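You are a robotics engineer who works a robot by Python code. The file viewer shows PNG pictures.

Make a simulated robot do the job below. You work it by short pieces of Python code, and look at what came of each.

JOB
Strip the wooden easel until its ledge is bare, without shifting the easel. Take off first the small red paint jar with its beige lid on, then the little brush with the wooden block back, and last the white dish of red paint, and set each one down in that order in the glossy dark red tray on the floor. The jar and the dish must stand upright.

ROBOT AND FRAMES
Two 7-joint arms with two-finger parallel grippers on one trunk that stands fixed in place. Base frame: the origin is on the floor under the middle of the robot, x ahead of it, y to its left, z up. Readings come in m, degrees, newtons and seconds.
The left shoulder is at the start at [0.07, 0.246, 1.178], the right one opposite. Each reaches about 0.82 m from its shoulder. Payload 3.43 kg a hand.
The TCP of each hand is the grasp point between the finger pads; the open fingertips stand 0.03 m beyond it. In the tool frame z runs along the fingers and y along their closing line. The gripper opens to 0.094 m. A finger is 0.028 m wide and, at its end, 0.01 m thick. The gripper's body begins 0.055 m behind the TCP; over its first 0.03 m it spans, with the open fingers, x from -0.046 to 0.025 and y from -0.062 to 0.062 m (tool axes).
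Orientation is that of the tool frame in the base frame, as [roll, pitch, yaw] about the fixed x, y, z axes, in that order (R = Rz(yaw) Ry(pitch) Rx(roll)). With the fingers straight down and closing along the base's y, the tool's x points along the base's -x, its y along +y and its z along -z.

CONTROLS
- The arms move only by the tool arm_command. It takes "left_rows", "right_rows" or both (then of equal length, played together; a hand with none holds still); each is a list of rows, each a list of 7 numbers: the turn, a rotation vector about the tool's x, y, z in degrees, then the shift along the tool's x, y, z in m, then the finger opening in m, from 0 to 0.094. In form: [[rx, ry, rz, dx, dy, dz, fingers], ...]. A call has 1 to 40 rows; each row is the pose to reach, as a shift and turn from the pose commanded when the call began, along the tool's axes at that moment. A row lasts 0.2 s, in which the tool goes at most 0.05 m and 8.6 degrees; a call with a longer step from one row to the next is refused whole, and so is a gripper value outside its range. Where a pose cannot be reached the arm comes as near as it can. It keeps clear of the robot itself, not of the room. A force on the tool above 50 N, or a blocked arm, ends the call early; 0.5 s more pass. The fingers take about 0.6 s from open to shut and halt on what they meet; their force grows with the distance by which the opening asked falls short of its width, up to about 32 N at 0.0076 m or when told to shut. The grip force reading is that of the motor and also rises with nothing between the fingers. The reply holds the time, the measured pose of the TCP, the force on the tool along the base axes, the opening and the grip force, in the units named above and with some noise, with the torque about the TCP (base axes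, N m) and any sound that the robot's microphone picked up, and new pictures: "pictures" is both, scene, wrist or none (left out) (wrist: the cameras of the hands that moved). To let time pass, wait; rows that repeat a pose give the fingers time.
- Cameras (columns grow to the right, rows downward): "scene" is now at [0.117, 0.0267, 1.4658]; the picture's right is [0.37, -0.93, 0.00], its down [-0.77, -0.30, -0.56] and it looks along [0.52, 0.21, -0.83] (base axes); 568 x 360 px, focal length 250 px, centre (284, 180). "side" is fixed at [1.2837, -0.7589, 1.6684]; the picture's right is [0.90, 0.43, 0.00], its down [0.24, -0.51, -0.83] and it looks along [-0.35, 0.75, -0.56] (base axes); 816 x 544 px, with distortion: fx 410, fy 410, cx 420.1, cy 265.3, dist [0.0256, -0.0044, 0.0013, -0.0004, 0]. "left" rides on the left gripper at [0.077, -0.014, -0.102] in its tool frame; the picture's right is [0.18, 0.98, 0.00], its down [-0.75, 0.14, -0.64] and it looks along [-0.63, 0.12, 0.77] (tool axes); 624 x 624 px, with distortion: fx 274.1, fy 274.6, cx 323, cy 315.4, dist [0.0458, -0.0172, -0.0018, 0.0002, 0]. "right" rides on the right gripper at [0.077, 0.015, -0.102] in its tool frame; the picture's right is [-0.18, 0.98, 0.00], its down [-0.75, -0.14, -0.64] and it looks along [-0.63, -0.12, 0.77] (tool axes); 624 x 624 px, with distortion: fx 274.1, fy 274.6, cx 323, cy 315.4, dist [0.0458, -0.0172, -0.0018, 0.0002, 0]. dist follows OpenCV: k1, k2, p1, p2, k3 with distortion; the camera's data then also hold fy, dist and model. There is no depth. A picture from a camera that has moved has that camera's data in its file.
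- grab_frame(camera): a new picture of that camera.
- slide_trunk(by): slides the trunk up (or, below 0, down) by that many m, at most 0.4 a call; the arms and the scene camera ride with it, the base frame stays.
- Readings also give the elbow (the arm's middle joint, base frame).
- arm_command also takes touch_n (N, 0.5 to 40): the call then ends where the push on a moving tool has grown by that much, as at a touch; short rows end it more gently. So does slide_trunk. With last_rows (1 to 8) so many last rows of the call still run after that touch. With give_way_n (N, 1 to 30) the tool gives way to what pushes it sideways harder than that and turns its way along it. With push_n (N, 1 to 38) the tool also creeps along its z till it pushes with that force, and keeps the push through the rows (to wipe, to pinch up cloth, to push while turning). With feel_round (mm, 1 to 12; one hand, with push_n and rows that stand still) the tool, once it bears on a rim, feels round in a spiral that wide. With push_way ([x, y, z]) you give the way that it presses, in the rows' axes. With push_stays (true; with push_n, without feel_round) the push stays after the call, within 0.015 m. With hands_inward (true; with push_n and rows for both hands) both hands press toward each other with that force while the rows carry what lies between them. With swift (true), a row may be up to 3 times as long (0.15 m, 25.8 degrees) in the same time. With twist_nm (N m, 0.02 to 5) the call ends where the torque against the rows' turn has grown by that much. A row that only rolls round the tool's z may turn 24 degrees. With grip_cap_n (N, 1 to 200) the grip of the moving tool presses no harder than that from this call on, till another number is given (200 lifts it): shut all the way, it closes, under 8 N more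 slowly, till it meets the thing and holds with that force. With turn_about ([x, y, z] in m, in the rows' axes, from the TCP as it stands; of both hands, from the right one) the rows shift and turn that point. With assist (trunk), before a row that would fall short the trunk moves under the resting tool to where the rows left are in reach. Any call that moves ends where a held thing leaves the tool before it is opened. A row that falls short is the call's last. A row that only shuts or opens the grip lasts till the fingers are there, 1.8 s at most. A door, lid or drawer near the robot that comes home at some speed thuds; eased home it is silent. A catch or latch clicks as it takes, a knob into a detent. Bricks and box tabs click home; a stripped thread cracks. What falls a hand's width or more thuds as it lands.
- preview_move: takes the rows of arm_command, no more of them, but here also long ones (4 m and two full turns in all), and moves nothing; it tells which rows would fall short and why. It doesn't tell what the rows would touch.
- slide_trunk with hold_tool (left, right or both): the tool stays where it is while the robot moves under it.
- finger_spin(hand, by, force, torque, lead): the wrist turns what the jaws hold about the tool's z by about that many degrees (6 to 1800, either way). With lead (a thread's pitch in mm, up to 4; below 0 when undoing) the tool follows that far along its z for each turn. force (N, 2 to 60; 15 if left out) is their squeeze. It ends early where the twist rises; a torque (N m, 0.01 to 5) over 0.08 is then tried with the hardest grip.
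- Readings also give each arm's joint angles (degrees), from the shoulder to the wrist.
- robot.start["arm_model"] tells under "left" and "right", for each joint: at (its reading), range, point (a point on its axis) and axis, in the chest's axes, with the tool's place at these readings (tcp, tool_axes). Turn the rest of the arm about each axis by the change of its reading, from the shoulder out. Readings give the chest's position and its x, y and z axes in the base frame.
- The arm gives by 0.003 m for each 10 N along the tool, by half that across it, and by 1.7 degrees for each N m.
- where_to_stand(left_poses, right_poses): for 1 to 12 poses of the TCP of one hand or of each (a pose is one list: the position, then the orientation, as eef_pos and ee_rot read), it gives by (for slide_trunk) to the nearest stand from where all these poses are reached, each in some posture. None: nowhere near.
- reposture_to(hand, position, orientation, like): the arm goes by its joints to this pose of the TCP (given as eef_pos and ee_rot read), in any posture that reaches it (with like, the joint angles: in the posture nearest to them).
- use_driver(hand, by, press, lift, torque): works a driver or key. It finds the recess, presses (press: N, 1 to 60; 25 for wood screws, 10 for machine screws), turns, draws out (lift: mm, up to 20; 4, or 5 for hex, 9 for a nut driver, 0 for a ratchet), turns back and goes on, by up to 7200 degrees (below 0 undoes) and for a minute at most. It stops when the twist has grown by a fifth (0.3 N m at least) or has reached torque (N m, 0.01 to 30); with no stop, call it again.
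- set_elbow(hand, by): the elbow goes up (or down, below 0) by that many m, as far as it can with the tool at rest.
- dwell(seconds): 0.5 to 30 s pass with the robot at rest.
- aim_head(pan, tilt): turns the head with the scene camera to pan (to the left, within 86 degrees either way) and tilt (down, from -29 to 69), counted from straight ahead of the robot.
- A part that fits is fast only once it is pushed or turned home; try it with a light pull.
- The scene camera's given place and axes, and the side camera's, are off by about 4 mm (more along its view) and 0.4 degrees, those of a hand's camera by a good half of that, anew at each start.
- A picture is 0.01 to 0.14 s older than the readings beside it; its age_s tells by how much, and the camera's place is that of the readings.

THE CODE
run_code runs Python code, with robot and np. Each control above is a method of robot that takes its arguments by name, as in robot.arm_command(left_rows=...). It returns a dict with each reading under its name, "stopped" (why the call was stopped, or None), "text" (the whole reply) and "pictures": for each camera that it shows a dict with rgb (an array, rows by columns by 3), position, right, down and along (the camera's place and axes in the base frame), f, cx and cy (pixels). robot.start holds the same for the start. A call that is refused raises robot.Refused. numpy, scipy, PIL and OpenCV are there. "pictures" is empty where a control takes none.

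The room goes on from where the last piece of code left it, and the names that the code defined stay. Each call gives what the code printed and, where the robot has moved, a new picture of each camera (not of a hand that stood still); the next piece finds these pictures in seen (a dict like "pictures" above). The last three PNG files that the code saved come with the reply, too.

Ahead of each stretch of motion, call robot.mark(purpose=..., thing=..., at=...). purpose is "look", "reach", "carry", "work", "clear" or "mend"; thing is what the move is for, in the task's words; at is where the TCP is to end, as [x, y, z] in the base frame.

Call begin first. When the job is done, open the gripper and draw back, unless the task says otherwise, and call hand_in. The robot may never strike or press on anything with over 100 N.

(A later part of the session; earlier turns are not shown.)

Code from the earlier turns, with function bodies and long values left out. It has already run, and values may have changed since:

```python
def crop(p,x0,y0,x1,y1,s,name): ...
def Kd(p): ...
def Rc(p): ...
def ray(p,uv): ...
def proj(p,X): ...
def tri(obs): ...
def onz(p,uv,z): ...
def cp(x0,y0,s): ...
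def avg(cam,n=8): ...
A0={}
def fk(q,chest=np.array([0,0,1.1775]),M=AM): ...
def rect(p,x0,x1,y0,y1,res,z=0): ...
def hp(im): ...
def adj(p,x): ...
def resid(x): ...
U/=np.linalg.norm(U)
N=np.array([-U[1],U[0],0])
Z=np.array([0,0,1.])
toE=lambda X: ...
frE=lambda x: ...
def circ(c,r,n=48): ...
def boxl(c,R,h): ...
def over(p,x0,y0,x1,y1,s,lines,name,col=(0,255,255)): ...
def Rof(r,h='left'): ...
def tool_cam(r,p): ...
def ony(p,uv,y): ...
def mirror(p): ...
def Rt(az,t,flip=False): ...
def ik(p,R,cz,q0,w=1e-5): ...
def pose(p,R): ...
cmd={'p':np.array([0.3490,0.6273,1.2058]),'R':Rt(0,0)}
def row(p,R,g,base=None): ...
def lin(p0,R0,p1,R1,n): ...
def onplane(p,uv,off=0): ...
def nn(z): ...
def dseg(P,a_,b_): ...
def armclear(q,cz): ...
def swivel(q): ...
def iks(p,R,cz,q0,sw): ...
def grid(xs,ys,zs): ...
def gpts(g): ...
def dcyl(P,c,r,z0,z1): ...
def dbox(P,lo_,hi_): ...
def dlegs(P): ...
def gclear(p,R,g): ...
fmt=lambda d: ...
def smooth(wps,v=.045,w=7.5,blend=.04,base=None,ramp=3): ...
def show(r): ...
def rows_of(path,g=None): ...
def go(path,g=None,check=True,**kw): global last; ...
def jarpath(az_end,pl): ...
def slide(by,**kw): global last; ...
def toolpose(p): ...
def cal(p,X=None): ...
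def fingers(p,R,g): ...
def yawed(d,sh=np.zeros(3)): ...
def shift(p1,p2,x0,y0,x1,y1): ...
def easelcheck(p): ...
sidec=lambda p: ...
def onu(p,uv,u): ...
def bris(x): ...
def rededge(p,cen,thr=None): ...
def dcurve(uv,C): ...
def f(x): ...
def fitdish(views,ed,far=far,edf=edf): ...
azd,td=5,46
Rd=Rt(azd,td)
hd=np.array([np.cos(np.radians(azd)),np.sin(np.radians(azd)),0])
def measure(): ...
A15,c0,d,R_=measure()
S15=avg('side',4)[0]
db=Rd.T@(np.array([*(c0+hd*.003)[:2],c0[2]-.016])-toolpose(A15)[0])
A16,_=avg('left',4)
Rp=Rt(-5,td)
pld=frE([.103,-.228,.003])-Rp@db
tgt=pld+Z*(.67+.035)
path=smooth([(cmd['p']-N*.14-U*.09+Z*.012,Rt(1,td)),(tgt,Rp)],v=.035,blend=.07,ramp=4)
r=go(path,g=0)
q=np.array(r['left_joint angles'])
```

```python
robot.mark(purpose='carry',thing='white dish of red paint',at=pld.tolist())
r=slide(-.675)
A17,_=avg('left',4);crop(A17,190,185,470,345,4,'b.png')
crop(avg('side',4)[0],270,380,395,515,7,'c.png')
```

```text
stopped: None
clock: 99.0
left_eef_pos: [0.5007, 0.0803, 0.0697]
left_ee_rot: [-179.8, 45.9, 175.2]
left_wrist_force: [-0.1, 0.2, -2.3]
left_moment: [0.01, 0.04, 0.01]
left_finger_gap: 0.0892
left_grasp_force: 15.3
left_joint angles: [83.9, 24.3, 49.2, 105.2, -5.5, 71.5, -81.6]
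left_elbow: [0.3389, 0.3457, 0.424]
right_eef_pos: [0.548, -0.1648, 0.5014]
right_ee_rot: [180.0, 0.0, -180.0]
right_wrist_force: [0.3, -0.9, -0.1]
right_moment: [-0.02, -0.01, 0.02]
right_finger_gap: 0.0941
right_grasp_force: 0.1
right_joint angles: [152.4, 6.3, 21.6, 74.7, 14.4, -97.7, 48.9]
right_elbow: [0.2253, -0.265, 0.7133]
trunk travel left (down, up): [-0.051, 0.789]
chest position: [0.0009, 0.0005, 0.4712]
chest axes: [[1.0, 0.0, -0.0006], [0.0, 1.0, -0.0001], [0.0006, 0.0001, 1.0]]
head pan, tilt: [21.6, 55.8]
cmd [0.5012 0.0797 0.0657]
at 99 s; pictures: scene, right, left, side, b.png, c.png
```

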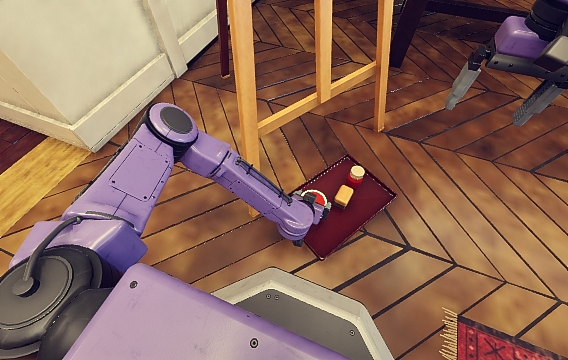

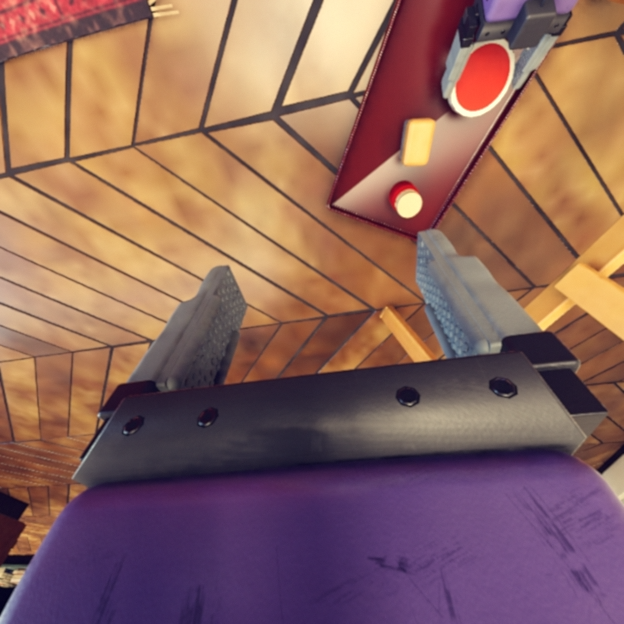

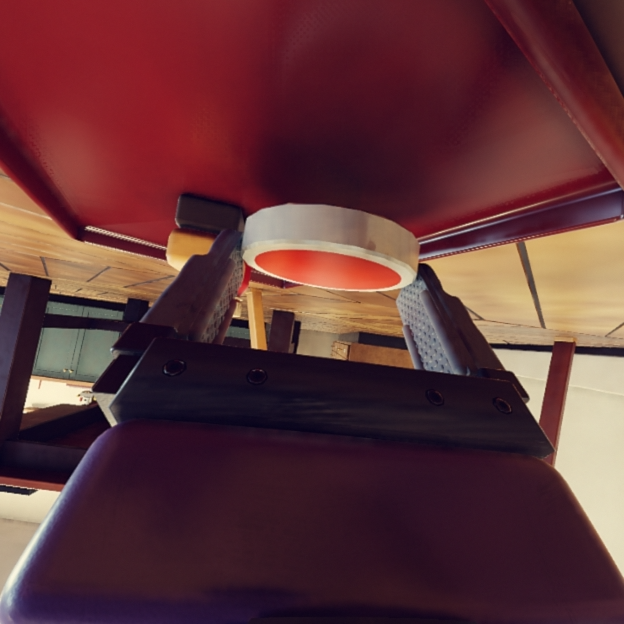

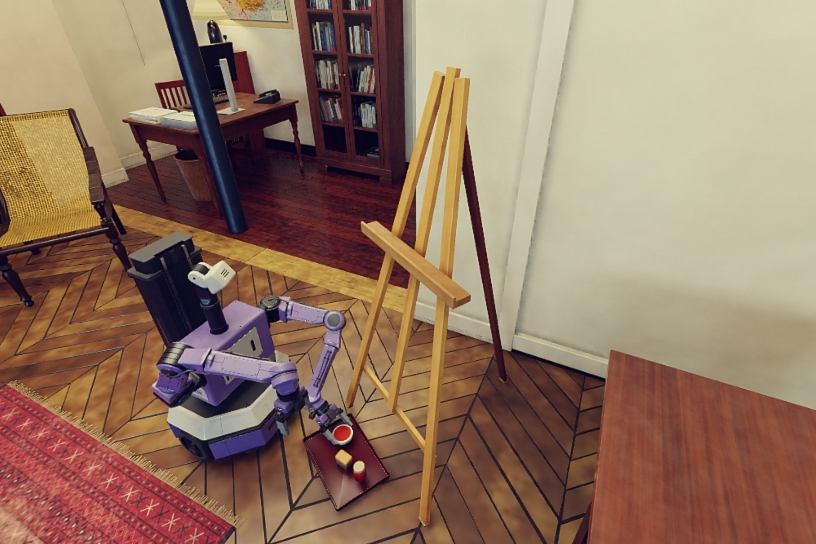

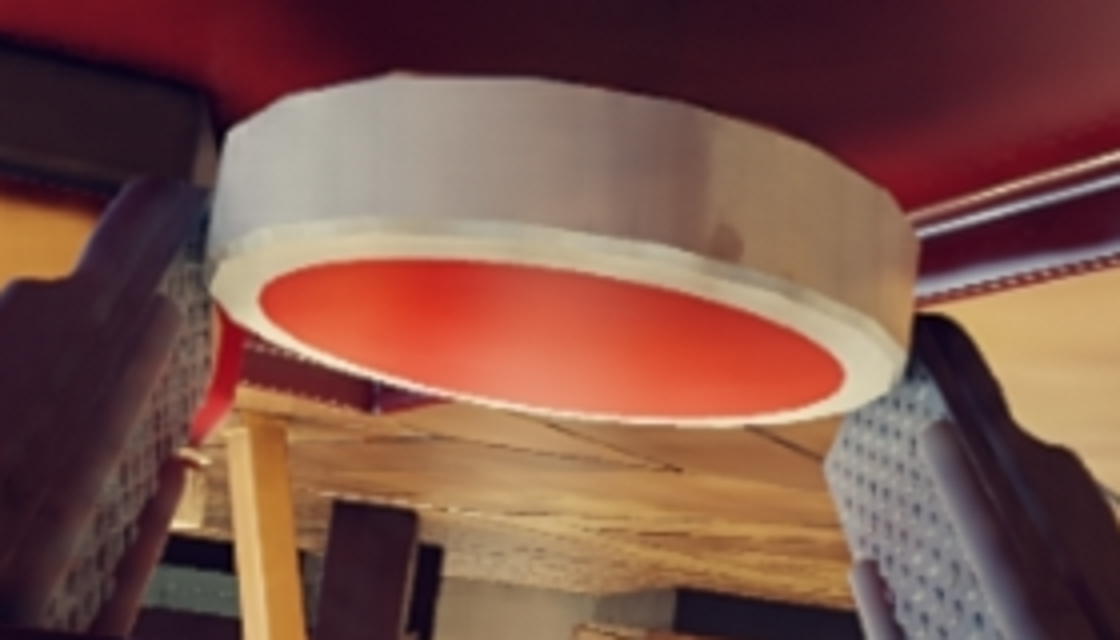

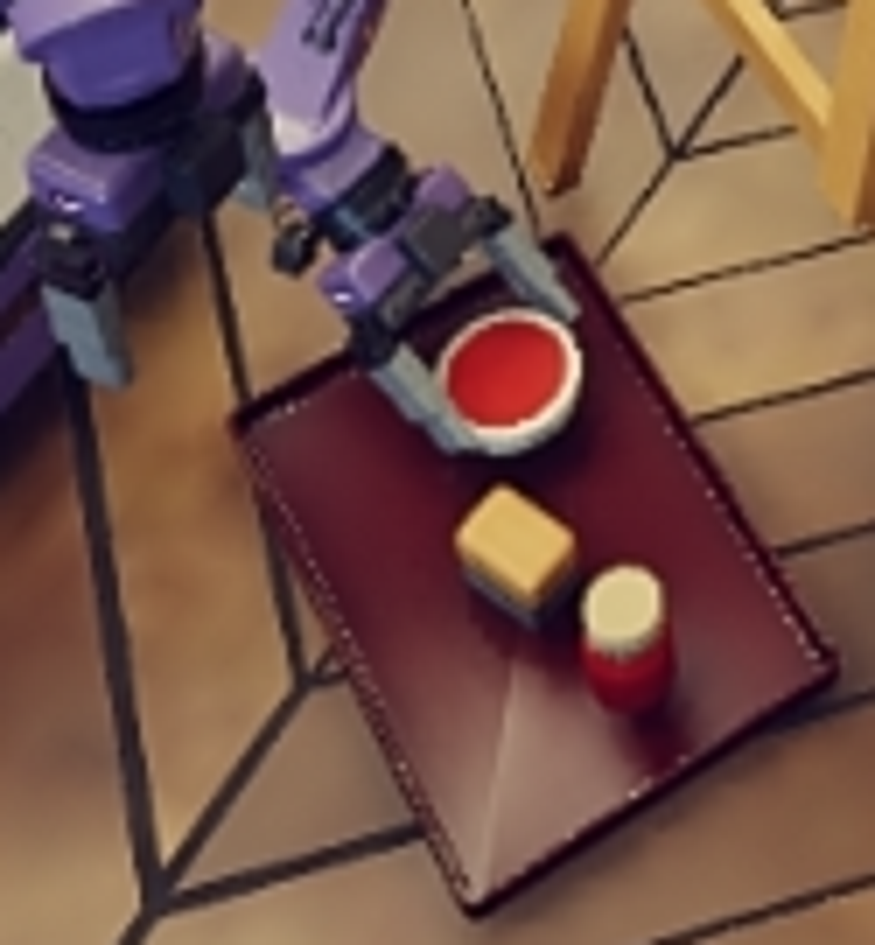

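```python
cmd['p']=np.array([.501,.0803,.0685])
robot.mark(purpose='carry',thing='white dish of red paint',at=pld.tolist())
zs=[.0635,.0585,.0535,.0485,.044,.041,.039,.037,.0355,.034,.0325,.031,.0295,.028,.0265]
r=go([(np.array([*cmd['p'][:2],z]),cmd['R']) for z in zs],touch_n=3.5)
A18,_=avg('left',4);crop(A18,190,165,470,345,4,'b.png')
```

```text
stopped: stopped in row 11 (left hand): the force on the tool changed by as much as was asked; the commanded pose now lies on the row's line, as far along as the tool got
clock: 101.7
left_eef_pos: [0.5008, 0.0799, 0.0375]
left_ee_rot: [-179.8, 45.9, 175.2]
left_wrist_force: [0.7, 0.0, -1.7]
left_moment: [0.01, 0.0, 0.0]
left_finger_gap: 0.0892
left_grasp_force: 15.8
left_joint angles: [79.9, 22.1, 48.0, 100.0, -8.0, 69.6, -78.5]
left_elbow: [0.3417, 0.3379, 0.4019]
right_eef_pos: [0.5479, -0.1654, 0.5016]
right_ee_rot: [180.0, 0.0, -180.0]
right_wrist_force: [0.2, 0.1, 0.7]
right_moment: [-0.02, 0.02, -0.01]
right_finger_gap: 0.0941
right_grasp_force: 0.1
right_joint angles: [152.3, 6.3, 21.6, 74.8, 14.4, -97.5, 48.8]
right_elbow: [0.2287, -0.2668, 0.7128]
left joints allow a turn about the tool's z of: [140.0, -290.0]
trunk travel left (down, up): [-0.051, 0.789]
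chest position: [0.0009, 0.0005, 0.4713]
chest axes: [[1.0, 0.0, -0.0004], [0.0, 1.0, 0.0], [0.0004, 0.0, 1.0]]
head pan, tilt: [21.6, 55.8]
stopped in row 11 (left hand): the force on the tool changed by as much as was asked; the commanded pose now lies on the row's line, as far along as the tool got
cmd [0.5008 0.0799 0.0375] err [0. 0. 0.] [-0.13    0.1115  0.0563]
at 102 s; pictures: scene, left, side, b.png
```

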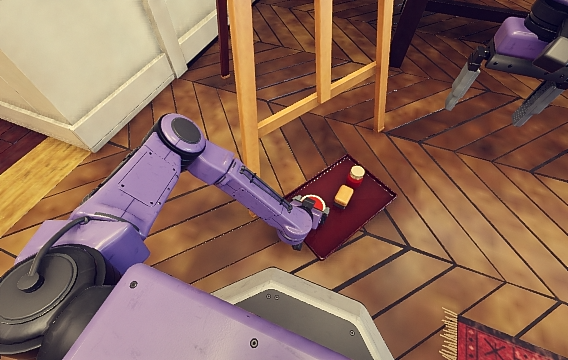

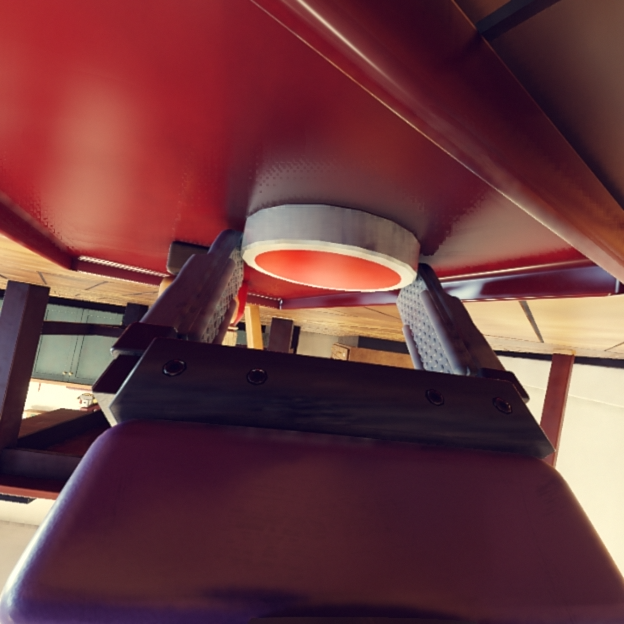

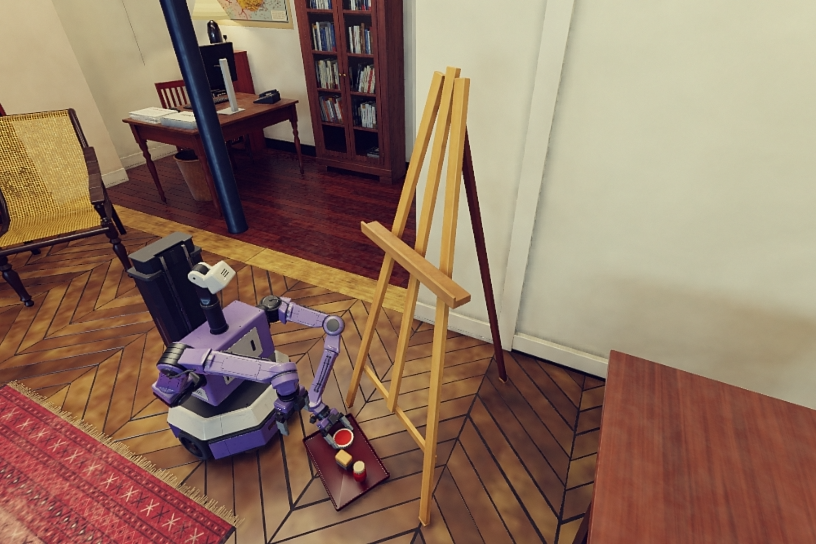

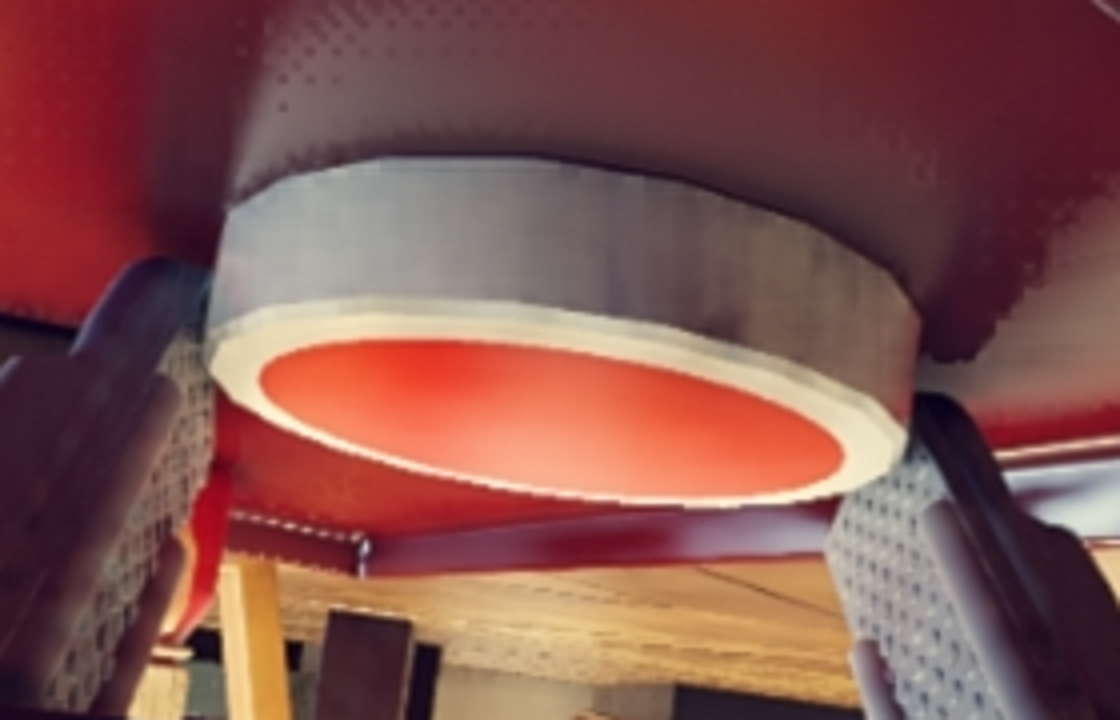

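```python
b1=cmd['p']-Rp[:,2]*.025+Z*.006
end=b1+Z*.2+np.array([0,-.01,0])
robot.mark(purpose='clear',thing='white dish of red paint',at=end.tolist())
r=go([(cmd['p'],cmd['R'])],g=.094)
assert r['left_finger_gap']>.0925
path=[(cmd['p']+(b1-cmd['p'])*s_,Rp) for s_ in(.2,.5,1)]+smooth([(end,Rp)],base={'p':b1,'R':Rp},ramp=2)
r=go(path,g=.094)
SF=avg('side',6)[0];easelcheck(SF);print('tray',shift(A0['side'],SF,325,490,360,518),shift(A0['side'],SF,375,462,395,488))
crop(SF,290,395,395,515,8,'c.png');crop(avg('right',4)[0],320,0,600,250,4,'b.png')
```

```text
stopped: None
clock: 102.9
left_eef_pos: [0.5012, 0.082, 0.0366]
left_ee_rot: [-179.8, 45.9, 175.2]
left_wrist_force: [0.1, 0.2, 0.6]
left_mean force: [0.11, 0.04, -0.2]
left_moment: [0.03, 0.01, 0.01]
left_finger_gap: 0.0939
left_grasp_force: 0.1
left_joint angles: [79.7, 22.0, 48.0, 99.8, -8.1, 69.5, -78.4]
left_elbow: [0.3399, 0.3337, 0.4014]
right_eef_pos: [0.5479, -0.1654, 0.5016]
right_ee_rot: [180.0, 0.0, -179.9]
right_wrist_force: [0.7, -0.4, 0.3]
right_mean force: [0.13, 0.07, 0.12]
right_moment: [0.05, -0.01, -0.01]
right_finger_gap: 0.0941
right_grasp_force: 0.0
right_joint angles: [152.3, 6.3, 21.6, 74.8, 14.4, -97.5, 48.8]
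right_elbow: [0.2287, -0.2668, 0.7128]
left joints allow a turn about the tool's z of: [140.0, -290.0]
trunk travel left (down, up): [-0.051, 0.789]
chest position: [0.0008, 0.0005, 0.4714]
chest axes: [[1.0, 0.0, -0.0002], [0.0, 1.0, 0.0], [0.0002, 0.0, 1.0]]
head pan, tilt: [21.6, 55.8]
cmd [0.5008 0.0799 0.0375] err [ 0.0004  0.0021 -0.0009] [-0.13    0.1115  0.0563]
stopped: None
clock: 105.2
left_eef_pos: [0.4807, 0.0726, 0.2631]
left_ee_rot: [-179.7, 45.9, 175.2]
left_wrist_force: [-0.8, -0.6, 0.1]
left_moment: [0.0, -0.03, 0.03]
left_finger_gap: 0.0939
left_grasp_force: 0.1
left_joint angles: [110.1, 33.5, 57.8, 128.6, 17.5, 81.0, -96.5]
left_elbow: [0.3178, 0.3836, 0.542]
right_eef_pos: [0.5479, -0.1654, 0.5017]
right_ee_rot: [180.0, 0.0, -180.0]
right_wrist_force: [-0.3, 0.7, 0.2]
right_moment: [0.01, -0.02, 0.03]
right_finger_gap: 0.0941
right_grasp_force: 0.1
right_joint angles: [152.3, 6.3, 21.6, 74.7, 14.5, -97.7, 48.9]
right_elbow: [0.2259, -0.2687, 0.7131]
left joints allow a turn about the tool's z of: [140.0, -350.0]
trunk travel left (down, up): [-0.051, 0.789]
chest position: [0.0001, -0.0006, 0.4716]
chest axes: [[1.0, 0.0, -0.0001], [0.0, 1.0, 0.0], [0.0001, 0.0, 1.0]]
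head pan, tilt: [21.6, 55.8]
cmd [0.4829 0.0715 0.2609] err [-0.0022  0.0011  0.0022] [-0.1993  0.1175 -0.0156]
top [-0.0097 -0.0534]
ledgeR [0.0148 0.0248]
footR [-0.0216  0.0841]
dish [ 1.3747 -1.2111]
ref [0.0161 0.0049]
tray [-0.6284 -0.9966] [-0.77    0.0183]
at 105 s; pictures: scene, left, side, c.png, b.png
```

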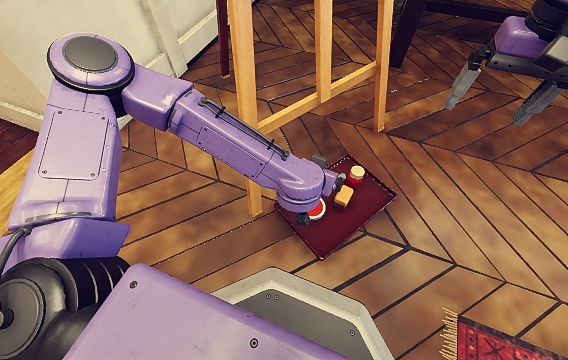

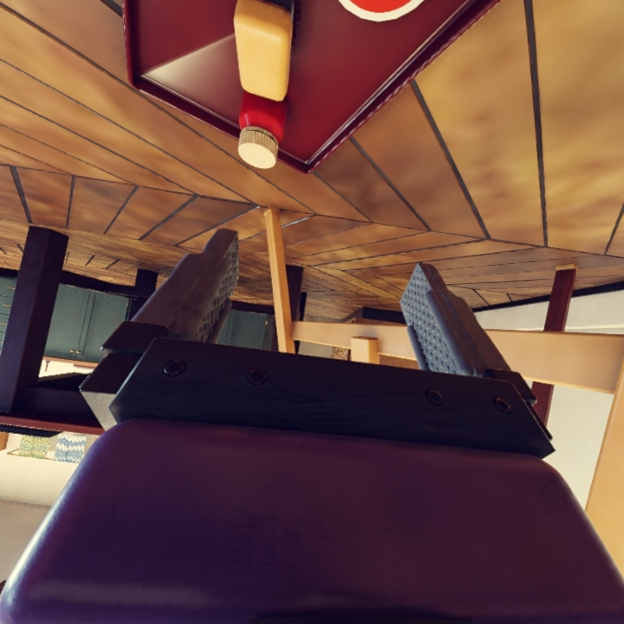

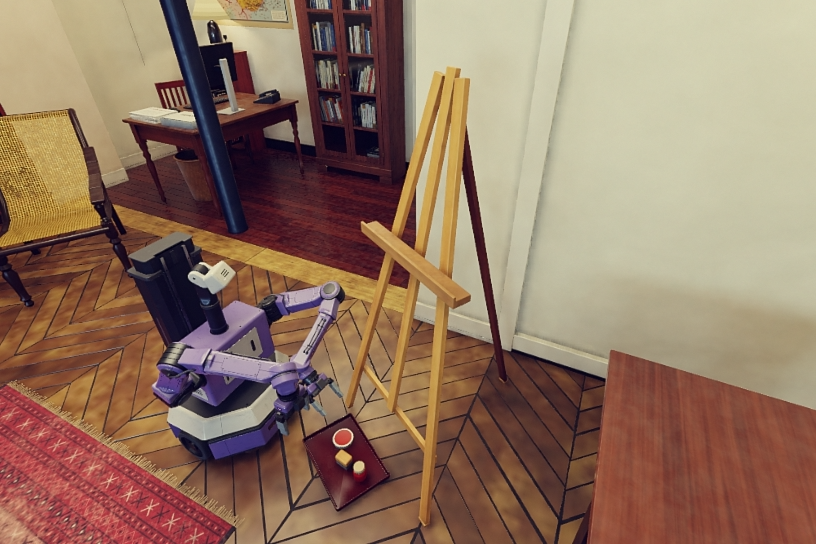

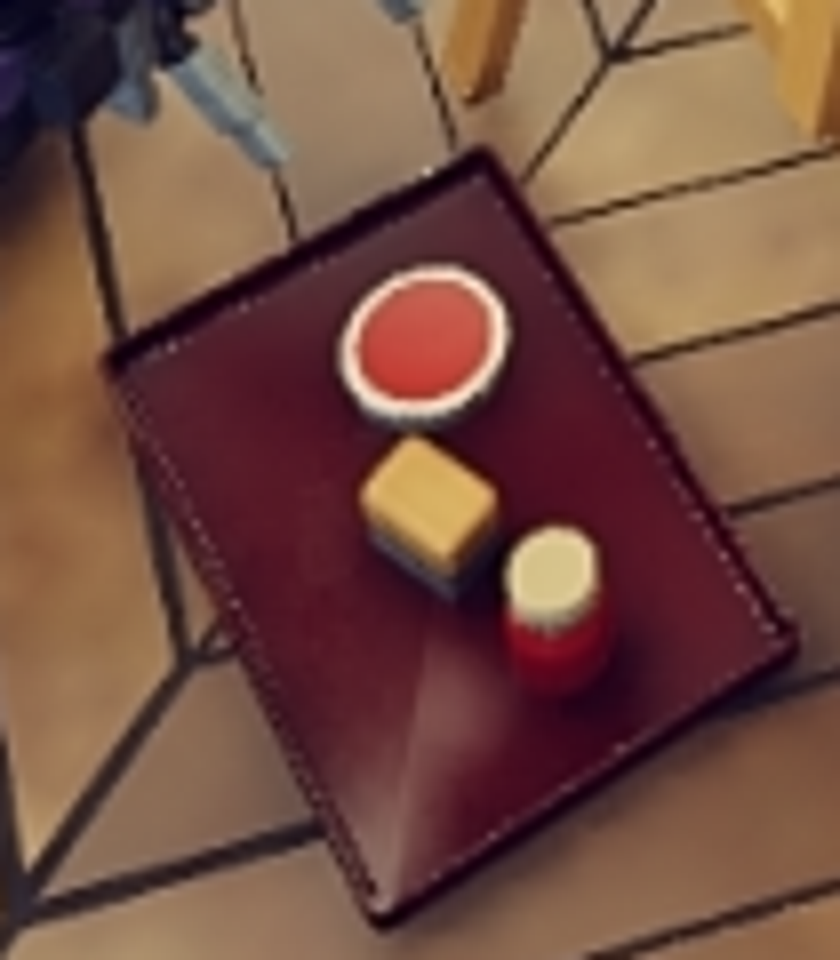

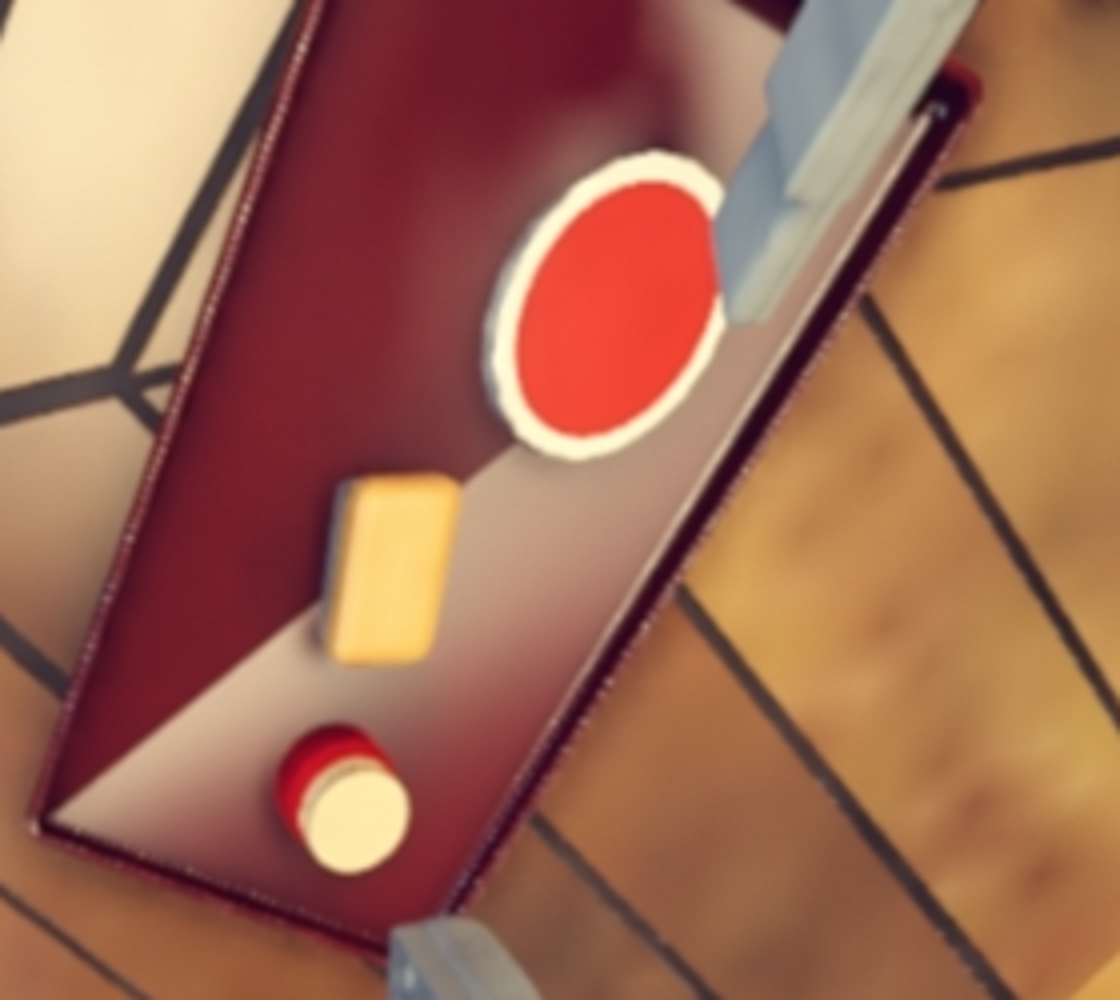

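Request:
hand_in()

```text
Handed in.
```

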